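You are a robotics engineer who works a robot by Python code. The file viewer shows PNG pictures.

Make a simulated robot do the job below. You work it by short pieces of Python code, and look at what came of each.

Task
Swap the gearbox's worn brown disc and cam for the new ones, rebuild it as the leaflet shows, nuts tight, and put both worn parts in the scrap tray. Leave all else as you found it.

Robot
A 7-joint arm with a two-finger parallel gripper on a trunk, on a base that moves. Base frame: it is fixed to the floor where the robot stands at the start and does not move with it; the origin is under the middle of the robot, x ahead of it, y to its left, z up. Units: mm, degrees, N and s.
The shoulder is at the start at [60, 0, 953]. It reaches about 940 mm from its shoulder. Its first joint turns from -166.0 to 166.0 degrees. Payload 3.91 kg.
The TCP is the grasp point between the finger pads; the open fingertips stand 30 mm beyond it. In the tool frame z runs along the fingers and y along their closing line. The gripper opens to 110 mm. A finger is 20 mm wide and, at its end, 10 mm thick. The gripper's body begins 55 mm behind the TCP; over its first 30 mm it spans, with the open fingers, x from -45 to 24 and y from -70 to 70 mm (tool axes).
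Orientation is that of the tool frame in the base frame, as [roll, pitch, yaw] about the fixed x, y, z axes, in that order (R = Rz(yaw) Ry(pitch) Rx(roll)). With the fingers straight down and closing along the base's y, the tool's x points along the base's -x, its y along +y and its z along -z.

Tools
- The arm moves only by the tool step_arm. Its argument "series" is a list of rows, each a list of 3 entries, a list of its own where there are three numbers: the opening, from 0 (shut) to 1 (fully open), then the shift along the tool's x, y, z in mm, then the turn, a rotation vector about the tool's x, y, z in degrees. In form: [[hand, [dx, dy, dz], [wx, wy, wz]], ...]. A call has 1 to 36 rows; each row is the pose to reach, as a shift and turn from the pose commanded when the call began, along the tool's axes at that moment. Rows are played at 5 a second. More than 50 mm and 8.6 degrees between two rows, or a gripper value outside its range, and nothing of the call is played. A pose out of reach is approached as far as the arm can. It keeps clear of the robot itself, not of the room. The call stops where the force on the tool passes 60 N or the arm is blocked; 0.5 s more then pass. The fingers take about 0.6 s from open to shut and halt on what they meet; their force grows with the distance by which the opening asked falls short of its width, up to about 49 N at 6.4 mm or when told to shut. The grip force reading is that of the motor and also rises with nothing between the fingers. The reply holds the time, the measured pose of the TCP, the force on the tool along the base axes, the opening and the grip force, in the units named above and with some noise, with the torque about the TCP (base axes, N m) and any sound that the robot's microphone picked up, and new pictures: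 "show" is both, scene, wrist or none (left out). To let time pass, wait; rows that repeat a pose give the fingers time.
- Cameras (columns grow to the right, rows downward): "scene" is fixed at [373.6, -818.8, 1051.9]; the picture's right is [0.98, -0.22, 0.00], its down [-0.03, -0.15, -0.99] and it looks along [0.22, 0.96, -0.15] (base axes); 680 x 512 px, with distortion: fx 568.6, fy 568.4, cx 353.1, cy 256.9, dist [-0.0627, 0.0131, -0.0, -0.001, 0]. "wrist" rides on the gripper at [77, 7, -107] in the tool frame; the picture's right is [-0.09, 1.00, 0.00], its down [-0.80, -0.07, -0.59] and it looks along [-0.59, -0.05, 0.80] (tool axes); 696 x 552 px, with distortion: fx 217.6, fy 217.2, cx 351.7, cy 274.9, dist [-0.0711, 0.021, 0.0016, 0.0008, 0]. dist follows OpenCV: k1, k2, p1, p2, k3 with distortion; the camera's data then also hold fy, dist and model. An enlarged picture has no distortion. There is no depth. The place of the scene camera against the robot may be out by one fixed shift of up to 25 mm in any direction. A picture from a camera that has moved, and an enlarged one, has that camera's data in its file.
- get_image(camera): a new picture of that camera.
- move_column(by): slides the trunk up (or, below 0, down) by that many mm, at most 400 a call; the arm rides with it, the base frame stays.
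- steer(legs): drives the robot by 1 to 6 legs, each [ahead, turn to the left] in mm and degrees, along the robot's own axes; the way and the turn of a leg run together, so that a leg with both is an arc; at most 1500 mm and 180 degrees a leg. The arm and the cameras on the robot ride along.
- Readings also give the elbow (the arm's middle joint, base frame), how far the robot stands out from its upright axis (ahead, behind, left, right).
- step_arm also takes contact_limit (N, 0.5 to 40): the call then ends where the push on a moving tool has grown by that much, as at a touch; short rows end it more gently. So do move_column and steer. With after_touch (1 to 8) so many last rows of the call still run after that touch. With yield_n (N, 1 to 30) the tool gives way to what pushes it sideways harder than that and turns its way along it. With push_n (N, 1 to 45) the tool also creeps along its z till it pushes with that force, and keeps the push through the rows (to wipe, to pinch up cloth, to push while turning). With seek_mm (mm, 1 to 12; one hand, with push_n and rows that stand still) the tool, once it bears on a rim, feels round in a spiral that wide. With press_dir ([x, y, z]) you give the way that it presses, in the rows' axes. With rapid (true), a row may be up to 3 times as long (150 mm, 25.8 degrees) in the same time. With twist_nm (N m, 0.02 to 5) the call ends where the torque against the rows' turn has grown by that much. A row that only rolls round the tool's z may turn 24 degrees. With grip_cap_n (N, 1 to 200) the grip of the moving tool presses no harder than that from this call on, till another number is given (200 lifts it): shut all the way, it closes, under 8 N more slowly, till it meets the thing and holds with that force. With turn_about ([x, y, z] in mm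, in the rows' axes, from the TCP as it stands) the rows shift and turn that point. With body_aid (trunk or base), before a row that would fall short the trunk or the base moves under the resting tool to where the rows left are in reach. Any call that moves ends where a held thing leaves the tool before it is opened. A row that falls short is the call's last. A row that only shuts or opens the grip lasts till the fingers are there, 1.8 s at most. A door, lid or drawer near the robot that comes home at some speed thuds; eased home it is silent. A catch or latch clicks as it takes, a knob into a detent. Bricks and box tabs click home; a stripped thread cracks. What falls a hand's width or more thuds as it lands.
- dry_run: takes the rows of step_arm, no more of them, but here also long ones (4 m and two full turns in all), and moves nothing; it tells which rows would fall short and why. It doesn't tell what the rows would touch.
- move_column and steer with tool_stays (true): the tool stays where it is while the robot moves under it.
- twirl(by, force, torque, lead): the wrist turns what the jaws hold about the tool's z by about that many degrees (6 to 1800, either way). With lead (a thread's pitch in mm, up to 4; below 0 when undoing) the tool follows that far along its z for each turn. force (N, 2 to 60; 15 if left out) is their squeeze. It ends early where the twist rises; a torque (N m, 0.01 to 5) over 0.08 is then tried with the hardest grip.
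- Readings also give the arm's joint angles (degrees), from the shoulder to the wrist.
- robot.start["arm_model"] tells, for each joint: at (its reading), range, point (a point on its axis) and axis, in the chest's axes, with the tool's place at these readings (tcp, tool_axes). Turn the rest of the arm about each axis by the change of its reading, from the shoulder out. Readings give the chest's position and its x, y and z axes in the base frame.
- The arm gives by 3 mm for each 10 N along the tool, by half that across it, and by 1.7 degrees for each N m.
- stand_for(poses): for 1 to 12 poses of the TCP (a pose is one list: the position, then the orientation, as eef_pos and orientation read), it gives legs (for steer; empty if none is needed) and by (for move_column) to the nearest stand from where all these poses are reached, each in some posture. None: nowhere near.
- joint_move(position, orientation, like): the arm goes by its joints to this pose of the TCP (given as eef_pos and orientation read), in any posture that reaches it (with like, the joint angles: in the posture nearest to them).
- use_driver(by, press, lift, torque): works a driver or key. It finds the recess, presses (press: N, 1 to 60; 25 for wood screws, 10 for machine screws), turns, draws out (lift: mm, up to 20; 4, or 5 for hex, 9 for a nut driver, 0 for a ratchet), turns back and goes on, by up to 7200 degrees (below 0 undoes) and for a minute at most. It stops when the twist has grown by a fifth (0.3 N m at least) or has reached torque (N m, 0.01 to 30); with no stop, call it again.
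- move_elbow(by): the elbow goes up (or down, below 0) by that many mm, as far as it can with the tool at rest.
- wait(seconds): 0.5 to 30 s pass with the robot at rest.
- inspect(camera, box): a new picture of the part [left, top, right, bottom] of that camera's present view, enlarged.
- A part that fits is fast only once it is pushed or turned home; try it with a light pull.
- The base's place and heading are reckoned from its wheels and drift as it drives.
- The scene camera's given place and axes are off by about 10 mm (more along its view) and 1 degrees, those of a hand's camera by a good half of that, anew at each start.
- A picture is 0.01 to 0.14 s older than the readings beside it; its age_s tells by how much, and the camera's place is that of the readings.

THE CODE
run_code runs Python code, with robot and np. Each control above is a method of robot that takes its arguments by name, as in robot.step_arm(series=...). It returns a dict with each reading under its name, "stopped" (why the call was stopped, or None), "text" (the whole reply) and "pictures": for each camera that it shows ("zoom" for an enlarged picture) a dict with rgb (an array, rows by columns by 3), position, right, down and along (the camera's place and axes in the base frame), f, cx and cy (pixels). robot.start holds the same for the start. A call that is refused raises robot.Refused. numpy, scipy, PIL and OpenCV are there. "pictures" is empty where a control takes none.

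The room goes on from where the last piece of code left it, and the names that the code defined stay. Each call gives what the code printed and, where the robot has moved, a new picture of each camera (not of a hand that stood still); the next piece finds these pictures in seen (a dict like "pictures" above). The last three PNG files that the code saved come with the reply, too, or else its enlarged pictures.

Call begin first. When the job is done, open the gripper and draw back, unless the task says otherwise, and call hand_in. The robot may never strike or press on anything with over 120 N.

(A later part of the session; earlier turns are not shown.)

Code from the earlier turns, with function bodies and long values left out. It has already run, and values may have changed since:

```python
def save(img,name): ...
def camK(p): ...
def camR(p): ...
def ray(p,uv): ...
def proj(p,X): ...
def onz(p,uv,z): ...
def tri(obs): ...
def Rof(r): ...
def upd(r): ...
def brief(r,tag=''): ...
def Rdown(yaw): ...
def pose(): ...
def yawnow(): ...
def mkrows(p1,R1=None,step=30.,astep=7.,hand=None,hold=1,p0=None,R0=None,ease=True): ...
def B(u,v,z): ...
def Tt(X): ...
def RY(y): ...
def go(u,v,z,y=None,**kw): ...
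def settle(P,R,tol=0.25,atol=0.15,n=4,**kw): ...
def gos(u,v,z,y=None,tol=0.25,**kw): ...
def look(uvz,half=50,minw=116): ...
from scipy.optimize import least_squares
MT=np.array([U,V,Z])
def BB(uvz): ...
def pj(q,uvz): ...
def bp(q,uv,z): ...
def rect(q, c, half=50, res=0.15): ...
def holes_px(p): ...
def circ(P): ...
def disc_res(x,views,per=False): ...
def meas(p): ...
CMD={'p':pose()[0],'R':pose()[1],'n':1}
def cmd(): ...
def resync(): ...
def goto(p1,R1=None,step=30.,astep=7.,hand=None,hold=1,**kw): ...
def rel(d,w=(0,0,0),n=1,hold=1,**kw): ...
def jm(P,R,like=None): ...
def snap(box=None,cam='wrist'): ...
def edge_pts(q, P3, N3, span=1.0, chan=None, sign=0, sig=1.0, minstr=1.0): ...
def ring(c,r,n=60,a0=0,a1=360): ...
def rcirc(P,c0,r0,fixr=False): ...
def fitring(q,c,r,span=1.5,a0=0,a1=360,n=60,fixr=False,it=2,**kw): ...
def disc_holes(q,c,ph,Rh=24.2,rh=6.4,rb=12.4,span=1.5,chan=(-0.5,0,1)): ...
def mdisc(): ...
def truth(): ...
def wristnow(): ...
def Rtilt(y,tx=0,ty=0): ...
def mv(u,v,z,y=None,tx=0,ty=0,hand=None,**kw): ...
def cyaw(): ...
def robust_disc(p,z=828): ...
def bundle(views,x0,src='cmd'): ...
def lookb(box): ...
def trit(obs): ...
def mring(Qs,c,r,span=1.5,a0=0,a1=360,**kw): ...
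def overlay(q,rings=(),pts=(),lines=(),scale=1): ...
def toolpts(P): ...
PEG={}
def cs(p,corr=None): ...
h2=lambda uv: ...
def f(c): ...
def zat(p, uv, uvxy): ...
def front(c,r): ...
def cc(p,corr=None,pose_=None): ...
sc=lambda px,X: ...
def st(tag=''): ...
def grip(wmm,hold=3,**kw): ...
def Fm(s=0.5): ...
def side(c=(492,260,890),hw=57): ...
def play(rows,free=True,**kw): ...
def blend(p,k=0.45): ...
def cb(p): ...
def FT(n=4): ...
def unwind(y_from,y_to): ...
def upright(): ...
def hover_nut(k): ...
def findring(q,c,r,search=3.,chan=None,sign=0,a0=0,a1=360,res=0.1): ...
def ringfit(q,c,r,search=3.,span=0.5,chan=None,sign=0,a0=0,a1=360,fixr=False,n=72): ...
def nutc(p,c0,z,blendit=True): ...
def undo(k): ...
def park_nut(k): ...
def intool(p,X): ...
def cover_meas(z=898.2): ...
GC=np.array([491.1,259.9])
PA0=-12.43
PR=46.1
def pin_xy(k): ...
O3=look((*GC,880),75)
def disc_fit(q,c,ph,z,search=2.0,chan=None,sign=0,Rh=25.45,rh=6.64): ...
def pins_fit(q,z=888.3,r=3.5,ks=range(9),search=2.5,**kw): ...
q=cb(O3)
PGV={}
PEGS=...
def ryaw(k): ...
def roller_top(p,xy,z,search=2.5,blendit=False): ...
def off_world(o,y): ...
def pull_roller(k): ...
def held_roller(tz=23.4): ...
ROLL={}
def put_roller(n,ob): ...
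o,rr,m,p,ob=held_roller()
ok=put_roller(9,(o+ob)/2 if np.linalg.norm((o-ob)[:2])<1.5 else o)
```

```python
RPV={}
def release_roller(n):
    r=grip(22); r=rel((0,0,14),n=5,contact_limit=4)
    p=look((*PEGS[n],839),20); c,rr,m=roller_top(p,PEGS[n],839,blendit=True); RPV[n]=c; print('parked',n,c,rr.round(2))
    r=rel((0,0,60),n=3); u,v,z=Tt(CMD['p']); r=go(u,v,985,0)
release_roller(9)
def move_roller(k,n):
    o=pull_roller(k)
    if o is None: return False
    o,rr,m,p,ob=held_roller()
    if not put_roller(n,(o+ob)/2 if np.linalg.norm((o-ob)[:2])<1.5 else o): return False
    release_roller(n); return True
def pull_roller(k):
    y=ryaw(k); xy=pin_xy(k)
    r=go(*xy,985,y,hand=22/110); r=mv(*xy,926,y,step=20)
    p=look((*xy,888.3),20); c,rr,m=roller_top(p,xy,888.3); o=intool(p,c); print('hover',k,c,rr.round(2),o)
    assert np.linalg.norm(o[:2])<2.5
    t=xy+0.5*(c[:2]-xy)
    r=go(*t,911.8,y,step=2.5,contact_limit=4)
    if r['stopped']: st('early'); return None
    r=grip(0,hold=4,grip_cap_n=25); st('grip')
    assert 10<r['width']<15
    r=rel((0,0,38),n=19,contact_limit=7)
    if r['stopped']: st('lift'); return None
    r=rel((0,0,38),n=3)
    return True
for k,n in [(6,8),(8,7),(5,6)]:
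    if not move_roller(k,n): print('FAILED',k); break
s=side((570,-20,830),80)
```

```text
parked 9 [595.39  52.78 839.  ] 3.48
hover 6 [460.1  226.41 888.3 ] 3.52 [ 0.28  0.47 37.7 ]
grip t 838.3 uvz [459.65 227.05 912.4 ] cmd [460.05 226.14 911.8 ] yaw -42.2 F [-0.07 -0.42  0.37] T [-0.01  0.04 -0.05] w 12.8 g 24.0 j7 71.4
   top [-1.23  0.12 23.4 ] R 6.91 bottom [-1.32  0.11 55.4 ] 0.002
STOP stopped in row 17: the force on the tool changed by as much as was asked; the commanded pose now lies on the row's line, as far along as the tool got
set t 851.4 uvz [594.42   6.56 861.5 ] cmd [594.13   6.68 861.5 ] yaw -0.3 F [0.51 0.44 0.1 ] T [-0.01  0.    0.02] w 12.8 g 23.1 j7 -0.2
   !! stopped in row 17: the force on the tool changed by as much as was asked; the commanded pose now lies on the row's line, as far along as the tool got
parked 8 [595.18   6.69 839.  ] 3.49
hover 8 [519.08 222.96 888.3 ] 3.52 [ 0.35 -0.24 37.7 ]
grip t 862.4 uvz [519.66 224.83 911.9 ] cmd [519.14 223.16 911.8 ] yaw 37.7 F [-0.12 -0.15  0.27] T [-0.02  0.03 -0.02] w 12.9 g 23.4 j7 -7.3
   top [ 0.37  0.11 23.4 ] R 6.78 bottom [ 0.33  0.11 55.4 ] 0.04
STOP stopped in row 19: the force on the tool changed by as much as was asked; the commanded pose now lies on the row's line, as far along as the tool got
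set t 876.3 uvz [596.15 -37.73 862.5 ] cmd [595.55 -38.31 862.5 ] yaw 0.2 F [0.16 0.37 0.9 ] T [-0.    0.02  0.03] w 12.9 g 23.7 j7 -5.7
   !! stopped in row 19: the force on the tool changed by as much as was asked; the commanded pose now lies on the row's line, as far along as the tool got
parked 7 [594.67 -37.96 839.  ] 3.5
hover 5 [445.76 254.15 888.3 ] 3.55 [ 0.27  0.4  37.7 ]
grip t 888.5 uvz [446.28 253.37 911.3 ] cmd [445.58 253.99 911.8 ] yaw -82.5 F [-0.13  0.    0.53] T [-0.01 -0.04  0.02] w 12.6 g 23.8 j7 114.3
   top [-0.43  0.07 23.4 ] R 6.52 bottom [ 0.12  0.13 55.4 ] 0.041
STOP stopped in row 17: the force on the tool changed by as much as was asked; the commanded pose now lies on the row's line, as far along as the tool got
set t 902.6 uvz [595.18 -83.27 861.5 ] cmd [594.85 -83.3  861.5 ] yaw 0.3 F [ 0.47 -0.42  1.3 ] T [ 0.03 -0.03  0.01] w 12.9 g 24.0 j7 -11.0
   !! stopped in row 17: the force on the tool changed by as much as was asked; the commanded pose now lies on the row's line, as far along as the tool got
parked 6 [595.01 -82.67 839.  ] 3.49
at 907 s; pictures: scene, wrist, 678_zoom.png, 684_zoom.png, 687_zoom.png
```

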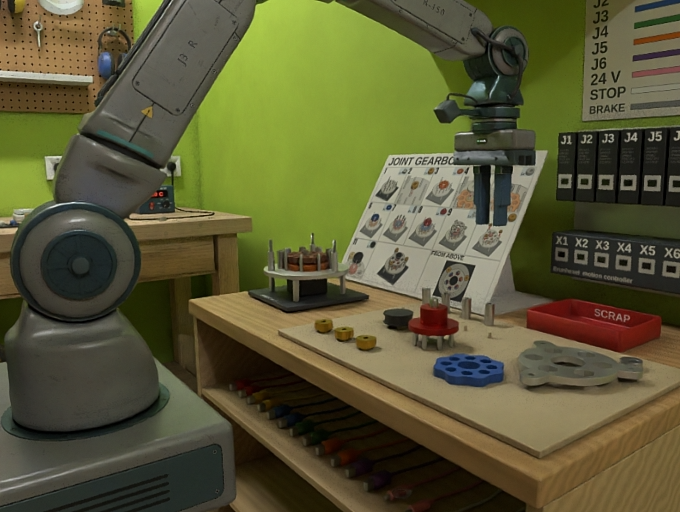

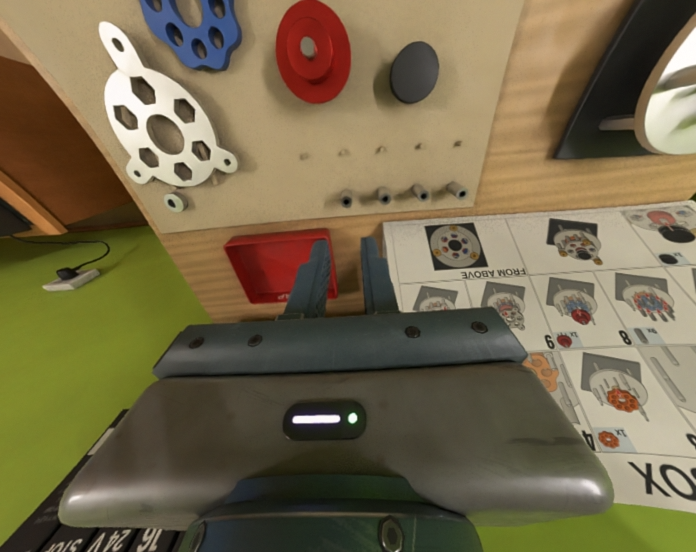

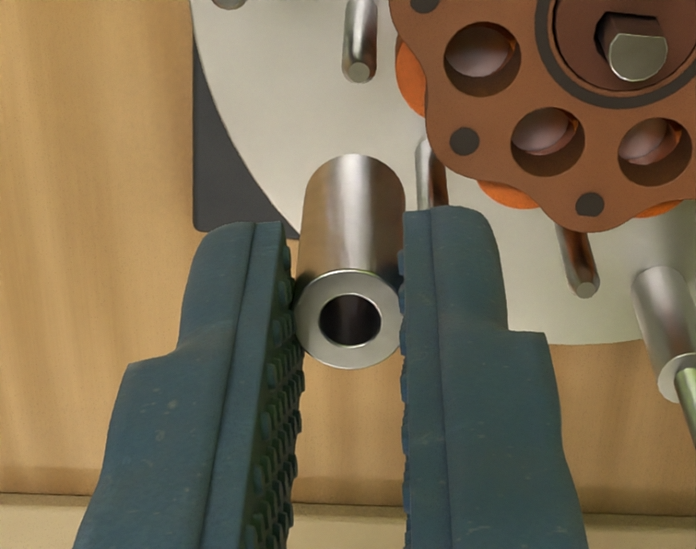

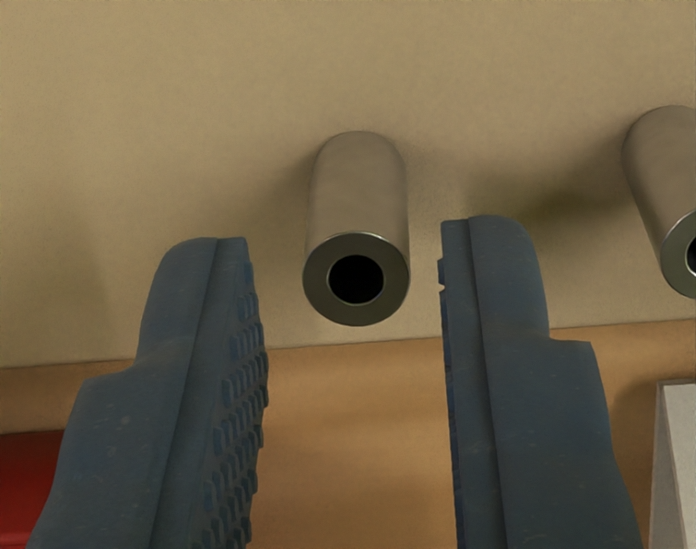

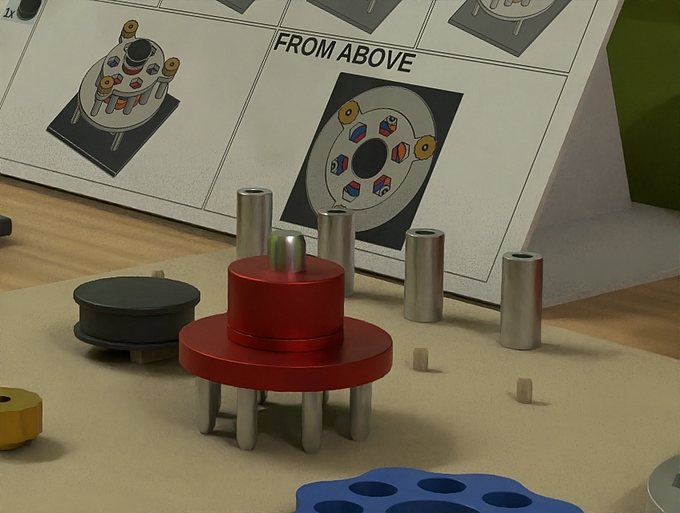

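```python
for k,n in [(4,1),(3,2),(2,3),(1,4),(0,5)]:
    if not move_roller(k,n): print('FAILED',k); break
r=go(GC[0]+60,GC[1],985,0,hand=1.0); r=mv(GC[0]+65,GC[1],950,0)
O4=look((*GC,880),75); q=cb(O4); save(rect(q,(*GC,880),60,0.12),'g0.png')
print(disc_fit(q,(491.2,262.5),20.1,880,chan=(1,0.3,0),sign=1))
s=side((492,260,885)); save(s['rgb'],'g2.png')
```

```text
hover 4 [453.01 284.95 888.3 ] 3.61 [-0.71 -0.51 37.7 ]
grip t 914.6 uvz [454.36 286.22 912.5 ] cmd [452.6  284.78 911.8 ] yaw 57.3 F [-0.15 -0.14 -0.04] T [-0.04 -0.01 -0.02] w 12.3 g 23.5 j7 -14.3
   top [ 1.58  0.17 23.4 ] R 7.01 bottom [ 1.19  0.09 55.4 ] 0.004
STOP stopped in row 17: the force on the tool changed by as much as was asked; the commanded pose now lies on the row's line, as far along as the tool got
set t 928.9 uvz [ 546.34 -127.94  861.6 ] cmd [ 546.39 -128.13  861.6 ] yaw 0.1 F [-0.39 -0.16  0.8 ] T [-0.02 -0.02  0.01] w 12.3 g 23.7 j7 -17.3
   !! stopped in row 17: the force on the tool changed by as much as was asked; the commanded pose now lies on the row's line, as far along as the tool got
parked 1 [ 543.78 -128.35  839.  ] 3.5
hover 3 [477.79 303.81 888.3 ] 3.52 [-0.57 -0.22 37.7 ]
grip t 941.8 uvz [476.47 304.54 911.1 ] cmd [477.49 303.83 911.8 ] yaw 17.4 F [ 0.08 -0.23  0.64] T [-0.05  0.02 -0.01] w 12.2 g 22.5 j7 23.7
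   top [-0.48  0.08 23.4 ] R 6.67 bottom [-0.08  0.18 55.4 ] 0.042
STOP stopped in row 18: the force on the tool changed by as much as was asked; the commanded pose now lies on the row's line, as far along as the tool got
set t 956.3 uvz [544.92 -82.15 860.1 ] cmd [544.92 -83.13 860.1 ] yaw 0.0 F [ 0.25 -0.43  0.8 ] T [ 0.02 -0.04 -0.01] w 12.2 g 22.2 j7 -11.5
   !! stopped in row 18: the force on the tool changed by as much as was asked; the commanded pose now lies on the row's line, as far along as the tool got
parked 2 [544.81 -82.34 839.  ] 3.49
hover 2 [509.25 302.46 888.3 ] 3.52 [-0.54  0.17 37.7 ]
grip t 968.4 uvz [510.07 301.79 911.8 ] cmd [508.97 302.49 911.8 ] yaw -22.3 F [0.18 0.07 0.21] T [ 0.01 -0.03  0.  ] w 12.3 g 23.1 j7 57.9
   top [ 0.35  0.1  23.4 ] R 7.01 bottom [ 0.01  0.06 55.4 ] 0.04
STOP stopped in row 16: the force on the tool changed by as much as was asked; the commanded pose now lies on the row's line, as far along as the tool got
set t 982.0 uvz [546.13 -36.82 861.7 ] cmd [545.58 -38.08 861.7 ] yaw 0.0 F [ 0.07 -0.35  0.9 ] T [-0.01  0.02  0.  ] w 12.3 g 22.5 j7 -5.4
   !! stopped in row 16: the force on the tool changed by as much as was asked; the commanded pose now lies on the row's line, as far along as the tool got
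parked 3 [544.47 -37.33 839.  ] 3.5
hover 1 [532.66 280.92 888.3 ] 3.53 [-0.6   0.47 37.7 ]
grip t 994.1 uvz [533.3  280.52 911.2 ] cmd [532.31 281.08 911.8 ] yaw -62.4 F [-0.48 -0.6   0.48] T [-0.03  0.01  0.  ] w 12.5 g 22.0 j7 91.6
   top [ 0.12  0.13 23.4 ] R 6.77 bottom [ 0.25  0.02 55.4 ] 0.038
STOP stopped in row 18: the force on the tool changed by as much as was asked; the commanded pose now lies on the row's line, as far along as the tool got
set t 1007.7 uvz [545.59   6.43 861.8 ] cmd [545.68   6.82 861.8 ] yaw -0.2 F [0.47 0.34 0.7 ] T [-0.02 -0.   -0.06] w 12.5 g 22.0 j7 0.8
   !! stopped in row 18: the force on the tool changed by as much as was asked; the commanded pose now lies on the row's line, as far along as the tool got
parked 4 [545.65   6.64 839.  ] 3.49
hover 0 [536.67 250.24 888.3 ] 3.7 [-0.38 -0.48 37.7 ]
grip t 1019.6 uvz [536.99 250.82 912.7 ] cmd [536.39 250.11 911.8 ] yaw 77.5 F [ 0.03 -0.08  0.53] T [-0.02  0.04  0.02] w 12.4 g 23.1 j7 -41.6
   top [ 0.59  0.23 23.4 ] R 6.55 bottom [ 0.98  0.08 55.4 ] 0.037
STOP stopped in row 15: the force on the tool changed by as much as was asked; the commanded pose now lies on the row's line, as far along as the tool got
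set t 1032.9 uvz [547.01  51.24 863.2 ] cmd [546.38  51.75 863.2 ] yaw 0.1 F [ 0.   -0.76  0.8 ] T [ 0.   -0.02  0.01] w 12.4 g 23.8 j7 6.1
   !! stopped in row 15: the force on the tool changed by as much as was asked; the commanded pose now lies on the row's line, as far along as the tool got
parked 5 [545.41  51.65 839.  ] 3.48
(array([491.7 , 262.25,  19.4 ,  25.53]), np.float64(0.04904338875048353), np.float64(6.657286900928615))
at 1040 s; pictures: scene, wrist, g0.png, g2.png
```

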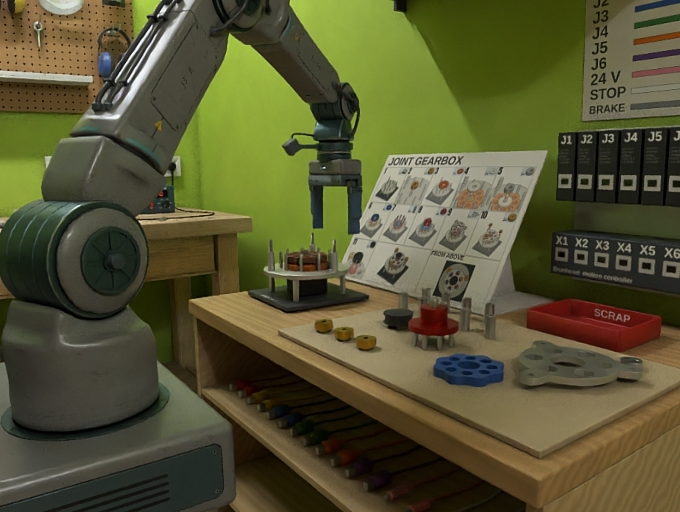

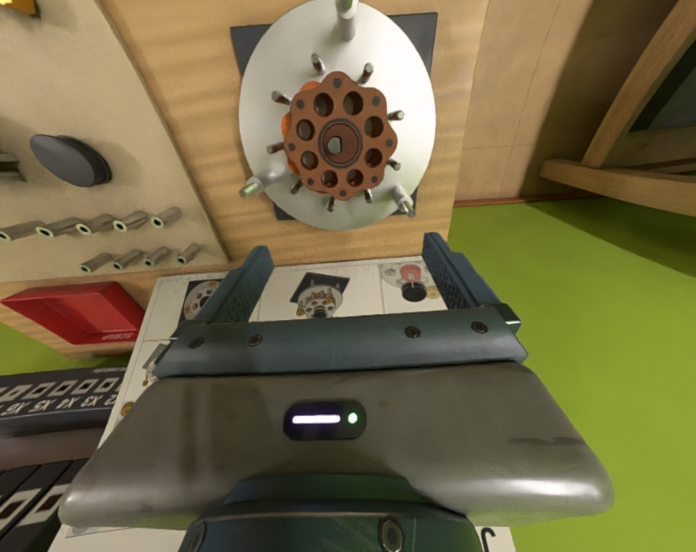

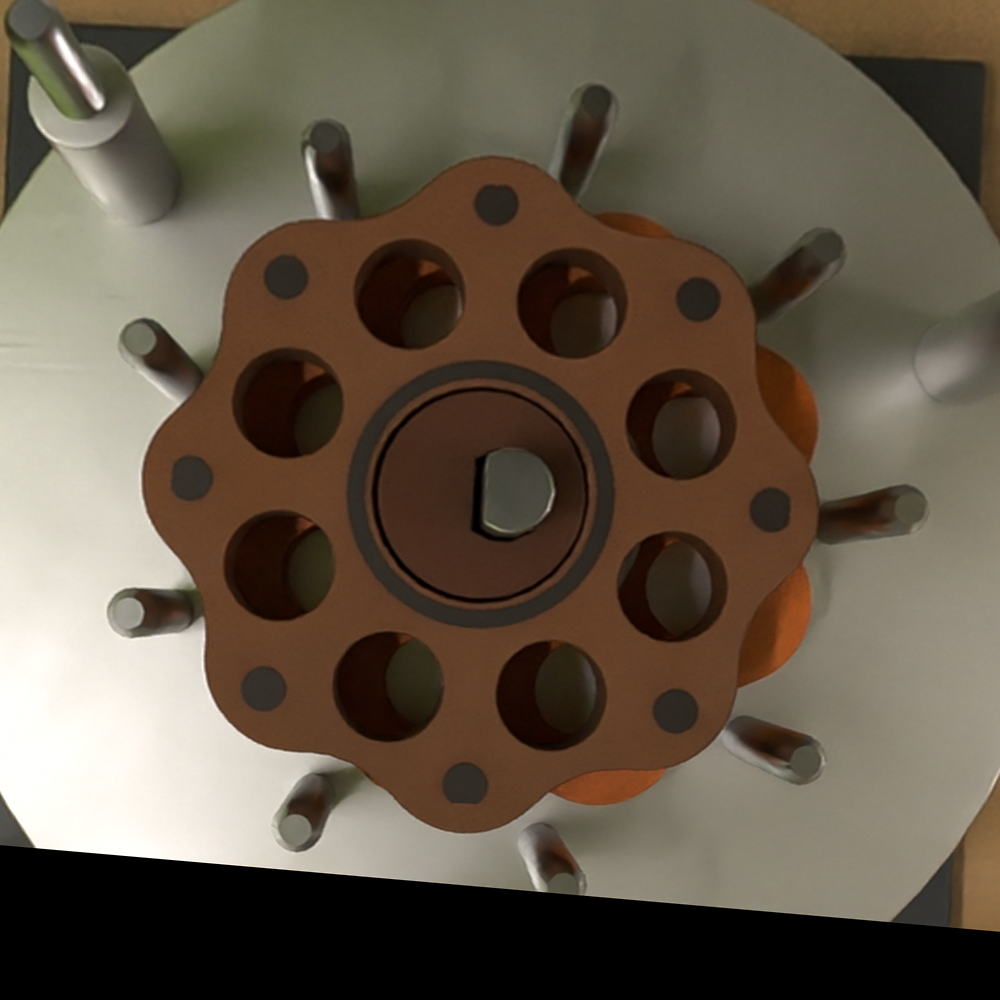

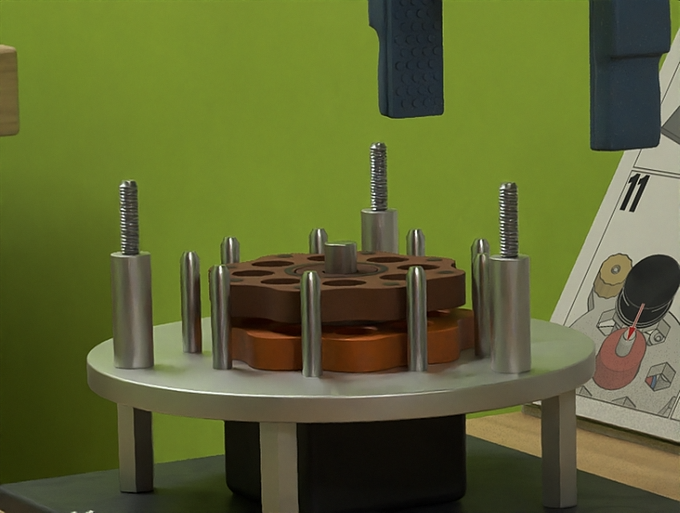

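```python
YD=-92.43
EX=np.array([np.cos(np.radians(87.57)),np.sin(np.radians(87.57))])
DG=GC+6.8*EX
r=go(*DG,975,YD,hand=87/110); r=mv(*DG,925,YD,step=10); st()
def footprint(z,w):
    p,R=cmd(); tz=Tt(p)[2]-z
    return [toolpts([[10,s*w/2,tz],[-10,s*w/2,tz],[-10,s*(w/2+10),tz],[10,s*(w/2+10),tz],[10,s*w/2,tz]]) for s in(1,-1)]
p=look((*GC,880),75); q=cc(p)
d=disc_fit(q,(491.2,262.5),19.5,880,chan=(1,0.3,0),sign=1); print(d,intool(p,(*d[0][:2],880)))
save(overlay(q,[((*pin_xy(k),888),1.8) for k in range(9)],lines=footprint(880,87),scale=1.5),'g0.png')
```

```text
t 1044.9 uvz [490.65 266.8  924.1 ] cmd [491.39 266.69 925.  ] yaw -92.5 F [-0.54  0.01  0.3 ] T [ 0.03 -0.   -0.03] w 87.1 g 0.0 j7 119.7
(array([491.61, 261.92,  19.54,  25.72]), np.float64(0.028703372179897713), np.float64(6.709901350214776)) [-4.76  0.42 45.  ]
at 1045 s; pictures: scene, wrist, g0.png
```

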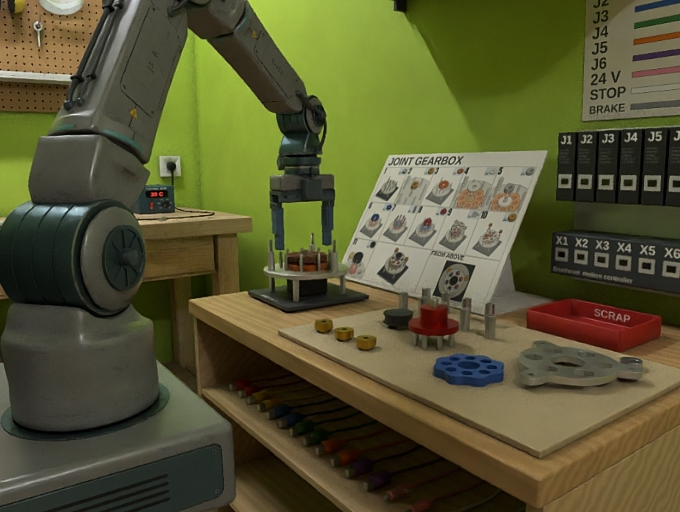

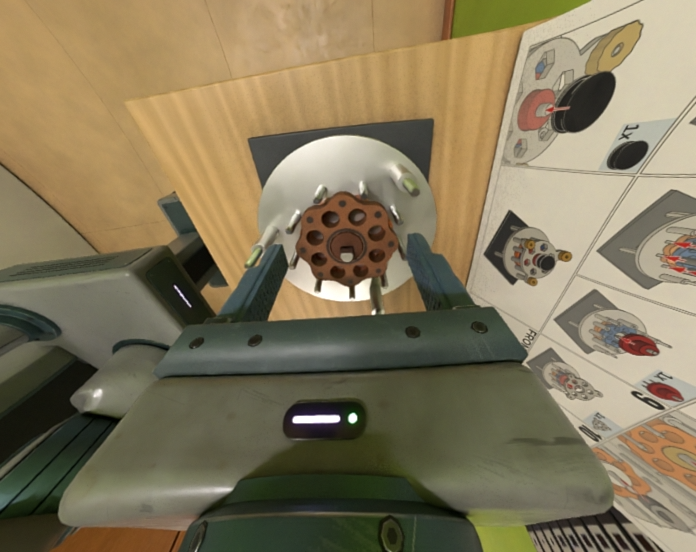

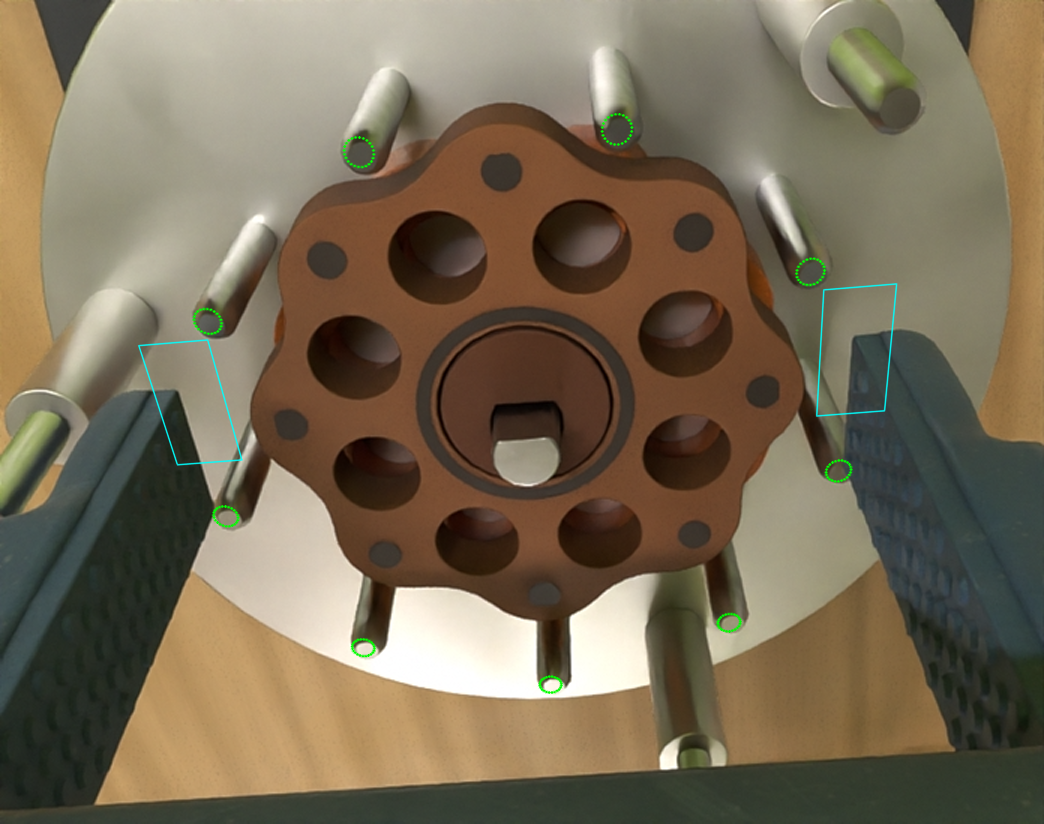

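```python
r=go(*DG,899.8,YD,step=1.5,contact_limit=3); st('down')
if not r['stopped']:
    r=grip(0,hold=4,grip_cap_n=25); st('grip')
    BRG=look((*GC,880),65); d=disc_fit(cc(BRG),(491.2,262.5),19.5,880,chan=(1,0.3,0),sign=1); print(d,intool(BRG,(*d[0][:2],880)))
    for i in range(4):
        r=rel((0,0,5),n=5,contact_limit=6); st('lift')
        if r['stopped']: break
s=side((492,260,885))
```

```text
down t 1048.8 uvz [491.63 266.81 900.  ] cmd [491.39 266.69 899.8 ] yaw -92.5 F [-0.13  0.71  0.1 ] T [-0.   -0.01 -0.02] w 87.1 g 0.1 j7 119.3
grip t 1050.2 uvz [490.71 267.2  898.7 ] cmd [491.39 266.69 899.8 ] yaw -92.5 F [0.21 0.23 0.04] T [ 0.   -0.02  0.01] w 79.6 g 23.3 j7 119.3
(array([491.19, 261.67,  19.6 ,  25.77]), np.float64(0.10343440886759403), np.float64(6.72032627826241)) [-5.02  0.01 19.8 ]
lift t 1051.6 uvz [491.2  266.56 905.4 ] cmd [491.39 266.69 904.8 ] yaw -92.5 F [-0.35 -0.07 -0.8 ] T [ 0.    0.01 -0.02] w 79.6 g 23.3 j7 119.4
lift t 1053.0 uvz [491.61 267.26 911.9 ] cmd [491.39 266.69 909.8 ] yaw -92.5 F [-0.84 -0.95 -0.6 ] T [ 0.04 -0.04 -0.01] w 79.6 g 22.8 j7 119.4
lift t 1054.4 uvz [491.14 266.92 914.5 ] cmd [491.39 266.69 914.8 ] yaw -92.5 F [-0.62 -0.17 -0.8 ] T [-0.02  0.03 -0.01] w 79.6 g 23.2 j7 119.5
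lift t 1055.8 uvz [490.5  268.49 919.  ] cmd [491.39 266.69 919.8 ] yaw -92.5 F [ 0.25 -0.43  0.9 ] T [-0.    0.02 -0.01] w 79.6 g 23.5 j7 119.6
at 1056 s; pictures: scene, wrist, 786_zoom.png, 791_zoom.png
```

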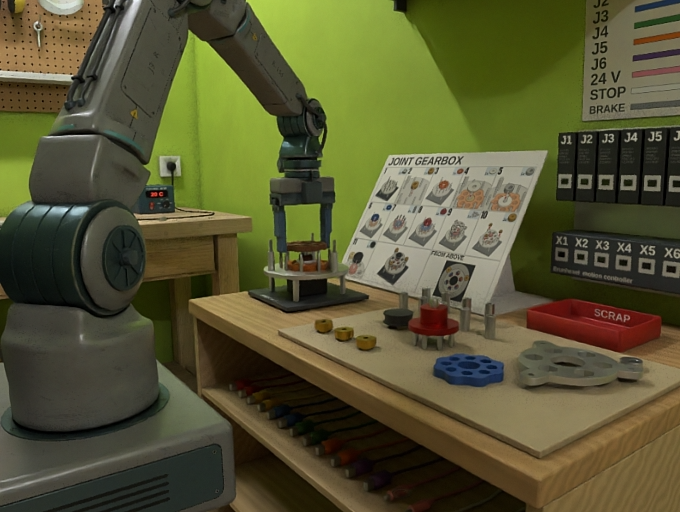

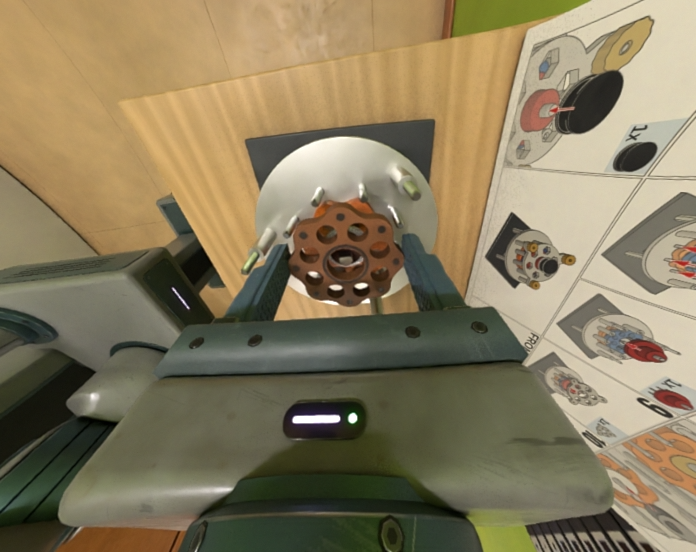

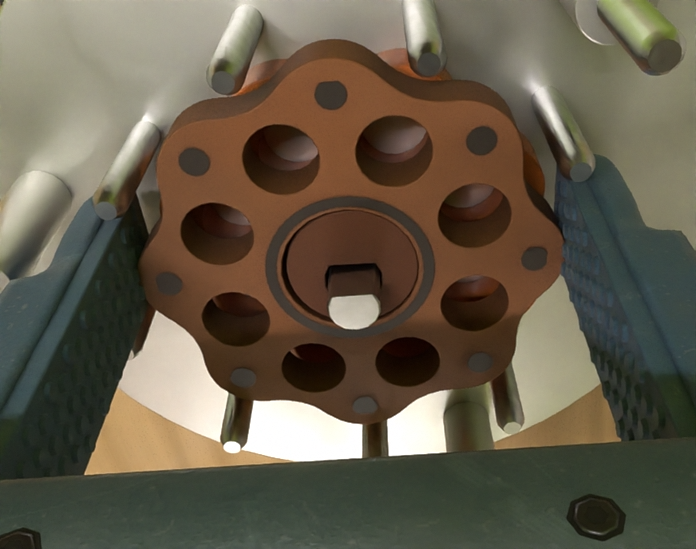

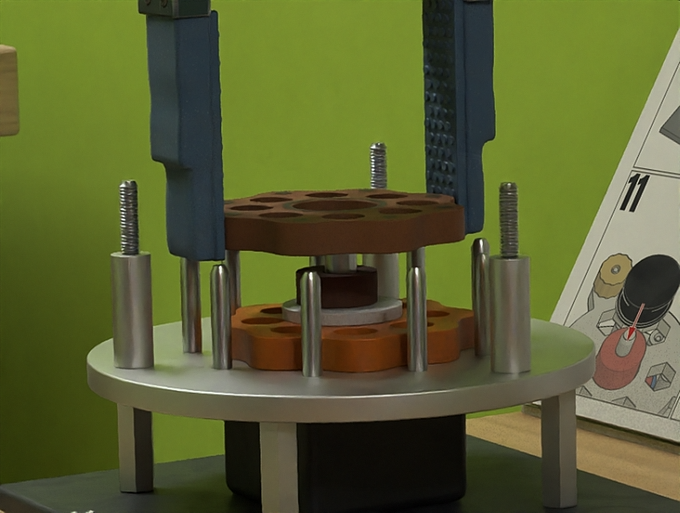

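```python
r=rel((0,0,30),n=5,contact_limit=6); r=go(*DG,985,YD,step=15)
r=go(540,-184,985,YD,step=20); r=mv(580,-184,950,YD,step=15); st()
WT=snap(); save(WT['rgb'],'g0.png')
ST=snap([500,110,680,330],'scene'); save(ST['rgb'],'g1.png')
```

```text
t 1064.8 uvz [ 580.92 -183.14  950.9 ] cmd [ 580. -184.  950.] yaw -92.5 F [ 0.23  0.55 -0.8 ] T [-0.   -0.01  0.  ] w 79.6 g 22.7 j7 63.3
at 1065 s; pictures: scene, wrist, g0.png, g1.png
```

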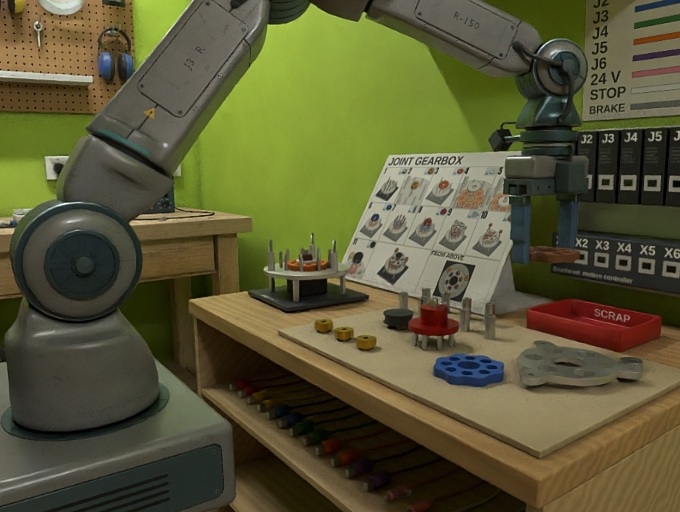

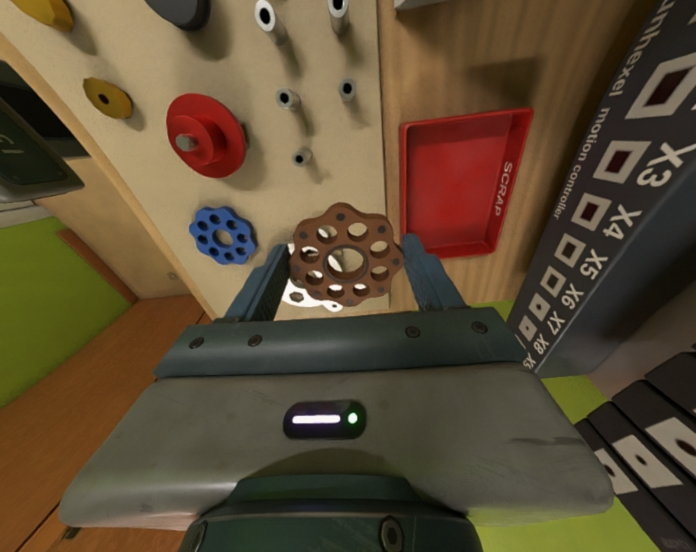

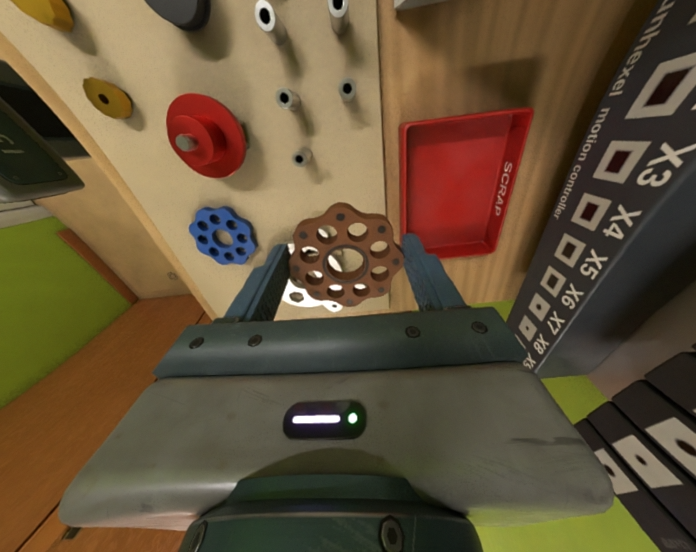

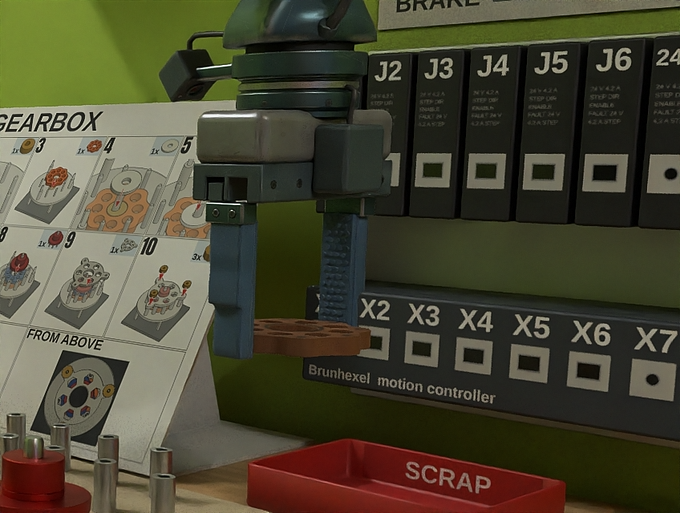

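```python
qw,qs=cb(WT),cc(ST)
print('X3',trit([(qw,(620,161)),(qs,(421,349))]),'X4',trit([(qw,(590,210)),(qs,(474,356))]))
print('J?',trit([(qw,(647,461)),(qs,(543,172))]),trit([(qw,(647,461)),(qs,(603,172))]),trit([(qw,(647,461)),(qs,(486,171))]))
print('tray',trit([(qw,(400,124)),(qs,(247,462))]),trit([(qw,(533,108)),(qs,(348,438))]),trit([(qw,(495,254)),(qs,(565,482))]))
```

```text
X3 (array([ 780.45, -149.46,  892.69]), array([1.41, 1.41])) X4 (array([ 780.51, -185.59,  892.17]), array([0.56, 0.56]))
J? (array([ 716.9 , -253.16, 1021.9 ]), array([7.61, 7.61])) (array([ 736.43, -276.57, 1019.66]), array([5.48, 5.48])) (array([ 697.91, -230.41, 1024.37]), array([9.39, 9.39]))
tray (array([ 639.27, -114.35,  828.69]), array([1.65, 1.65])) (array([ 754.88, -113.56,  827.15]), array([0.23, 0.23])) (array([ 755.28, -261.42,  828.63]), array([1.99, 1.99]))
at 1065 s; pictures: none, as the robot has not moved
```

```python
r=go(600,-184,940,0,step=15); r=go(687,-186,900,0,step=10,contact_limit=6); st()
p=snap([230,120,460,320])
r=go(687,-186,845,0,step=4,contact_limit=4); st()
if not r['stopped']:
    r=go(687,-186,828,0,step=1,contact_limit=3); st('set')
s=side((690,-186,840),80)
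```

```text
t 1072.4 uvz [ 687.6  -185.95  900.6 ] cmd [ 687. -186.  900.] yaw -0.2 F [ 1.12  0.07 -0.5 ] T [-0.03 -0.01 -0.01] w 79.6 g 23.5 j7 -17.7
 t 1075.6 uvz [ 688.   -185.79  844.9 ] cmd [ 687. -186.  845.] yaw -0.2 F [ 0.42  0.47 -0.3 ] T [-0.02  0.06  0.  ] w 79.6 g 23.2 j7 -17.8
STOP stopped in row 14: the force on the tool changed by as much as was asked; the commanded pose now lies on the row's line, as far along as the tool got
set t 1078.9 uvz [ 687.58 -187.03  834.2 ] cmd [ 687.  -186.   834.2] yaw -0.2 F [-0.    0.76  1.1 ] T [-0.04  0.01 -0.02] w 79.6 g 23.4 j7 -17.9
   !! stopped in row 14: the force on the tool changed by as much as was asked; the commanded pose now lies on the row's line, as far along as the tool got
at 1079 s; pictures: scene, wrist, 802_zoom.png, 805_zoom.png
```

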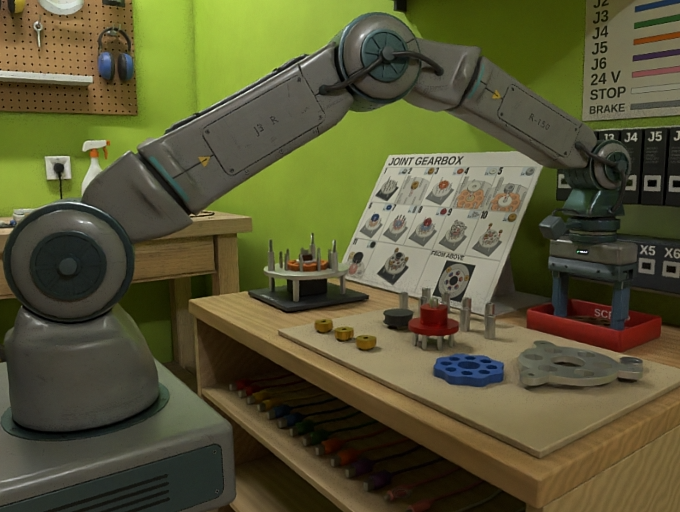

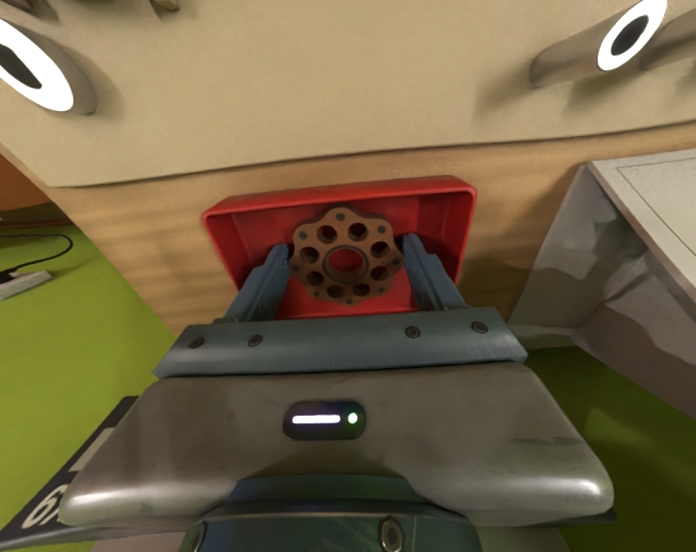

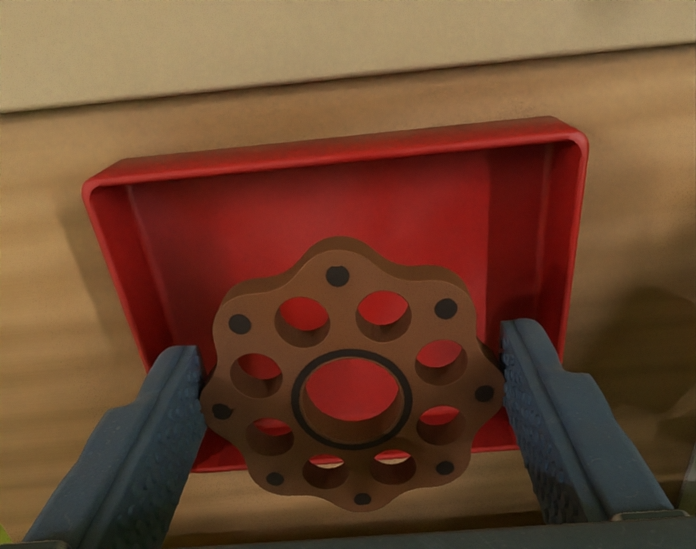

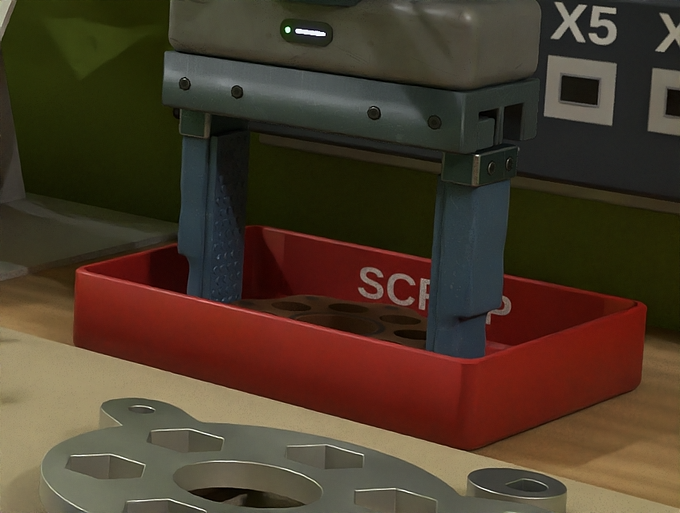

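```python
r=grip(88); r=go(687,-186,900,0,step=8,contact_limit=5); TR1=snap([230,120,460,320]); r=go(580,-186,985,0,step=20)
r=go(GC[0]+60,GC[1],985,0,hand=1.0); r=mv(GC[0]+65,GC[1],950,0)
O5=look((*GC,870),70); q=cb(O5); save(rect(q,(*GC,865.4),55,0.11),'g0.png')
print(disc_fit(q,(491.0,257.2),20.1,865.4,chan=(1,0.3,0),sign=1))
O5b=look((*GC,880),25)
s=side((492,260,885)); save(s['rgb'],'g2.png'); save(TR1['rgb'],'g1.png'); SIDE_CAM=s
```

```text
(array([490.69, 256.45,  20.01,  25.63]), np.float64(0.03177352239816145), np.float64(6.726986325818212))
at 1089 s; pictures: scene, wrist, g0.png, g2.png, g1.png
```

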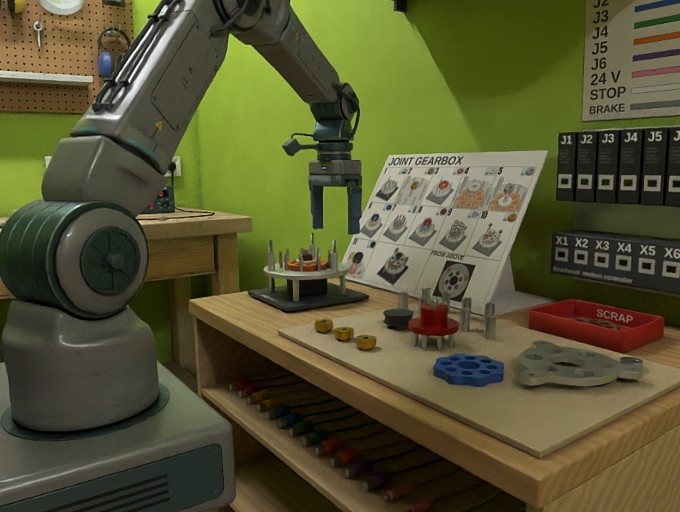

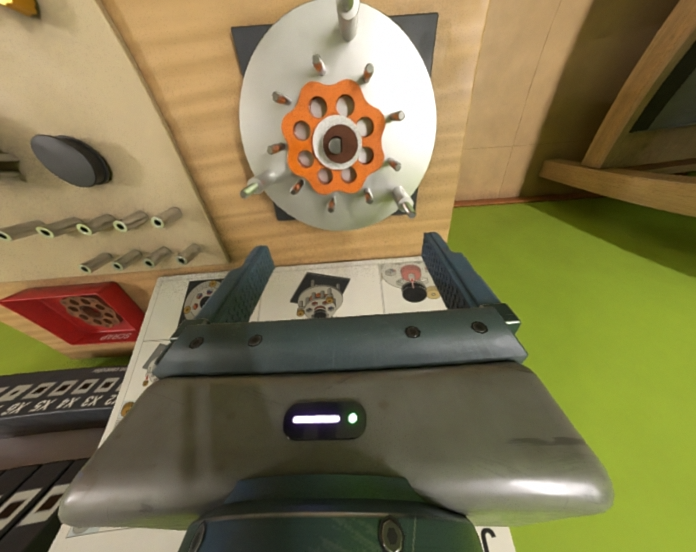

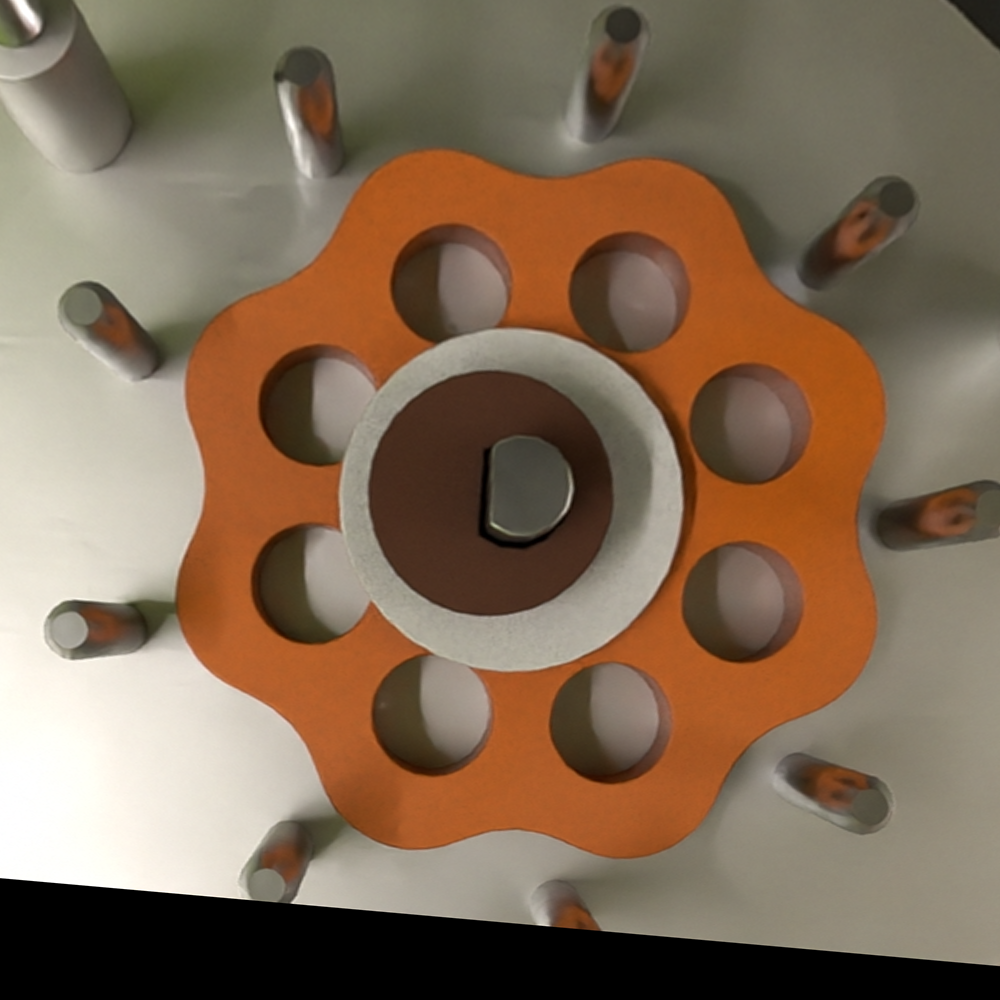

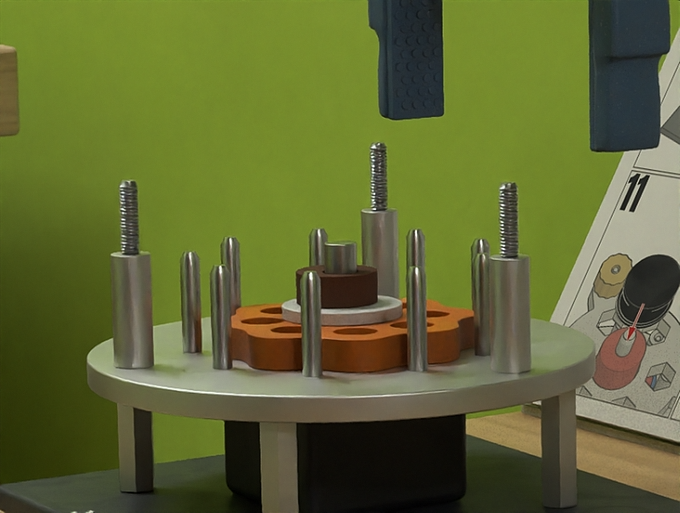

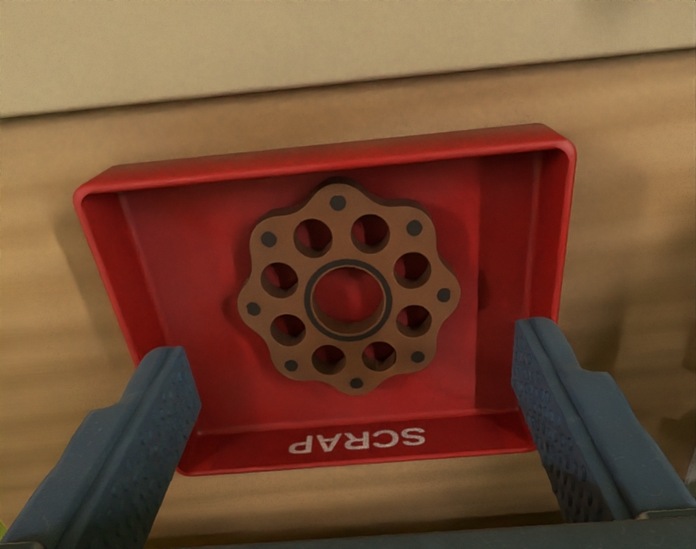

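```python
YK=-2.43; CK=GC+2.72*EX
r=go(*CK,965,YK,hand=34/110); r=mv(*CK,925,YK,step=10)
p=look((*CK,880),25); q=cc(p); c,rr,m=ringfit(q,(*CK,880),12.4,2,0.5,a0=-100,a1=100); print(c,rr,intool(p,c))
r=go(*CK,903,YK,step=1.5,contact_limit=3); st('down')
if not r['stopped']:
    r=grip(0,hold=4,grip_cap_n=25); st('grip')
    WCG=look((*CK,880),20); c,rr,m=ringfit(cc(WCG),(*CK,880),12.4,2,0.5,a0=-100,a1=100); print(c,rr,intool(WCG,c))
    for i in range(4):
        r=rel((0,0,5),n=5,contact_limit=8); st('lift')
        if r['stopped']: break
WCH=look(Tt(CMD['p'])-[0,0,23],20)
s=side((492,260,885))
```

```text
[491.28 262.67 880.  ] 12.507287771616431 [-0.06  0.06 45.  ]
down t 1095.7 uvz [491.54 263.27 902.3 ] cmd [491.22 262.62 903.  ] yaw -2.4 F [0.22 0.01 0.6 ] T [ 0.01 -0.02  0.01] w 33.3 g 0.1 j7 36.8
grip t 1097.1 uvz [491.53 262.73 902.  ] cmd [491.22 262.62 903.  ] yaw -2.4 F [ 0.04 -0.67  0.5 ] T [-0.03  0.   -0.01] w 23.6 g 24.1 j7 36.8
[492.24 262.68 880.  ] 12.484173019758412 [-1.02  0.1  23.  ]
lift t 1098.5 uvz [491.5  263.18 908.2 ] cmd [491.22 262.62 908.  ] yaw -2.4 F [ 0.08 -0.58 -0.7 ] T [-0.01  0.01  0.01] w 23.6 g 23.6 j7 36.7
lift t 1099.9 uvz [491.05 262.61 914.1 ] cmd [491.22 262.62 913.  ] yaw -2.4 F [ 0.3  -0.56  0.1 ] T [-0.02 -0.   -0.02] w 23.6 g 24.0 j7 36.7
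lift t 1101.3 uvz [490.73 261.87 918.5 ] cmd [491.22 262.62 918.  ] yaw -2.4 F [ 0.24 -0.21 -0.2 ] T [-0.03  0.03  0.03] w 23.6 g 23.8 j7 36.6
lift t 1102.7 uvz [491.28 263.16 921.5 ] cmd [491.22 262.62 923.  ] yaw -2.4 F [-0.38 -0.38  0.  ] T [ 0.    0.01 -0.03] w 23.6 g 23.4 j7 36.6
at 1103 s; pictures: scene, wrist, 823_zoom.png, 828_zoom.png, 829_zoom.png
```

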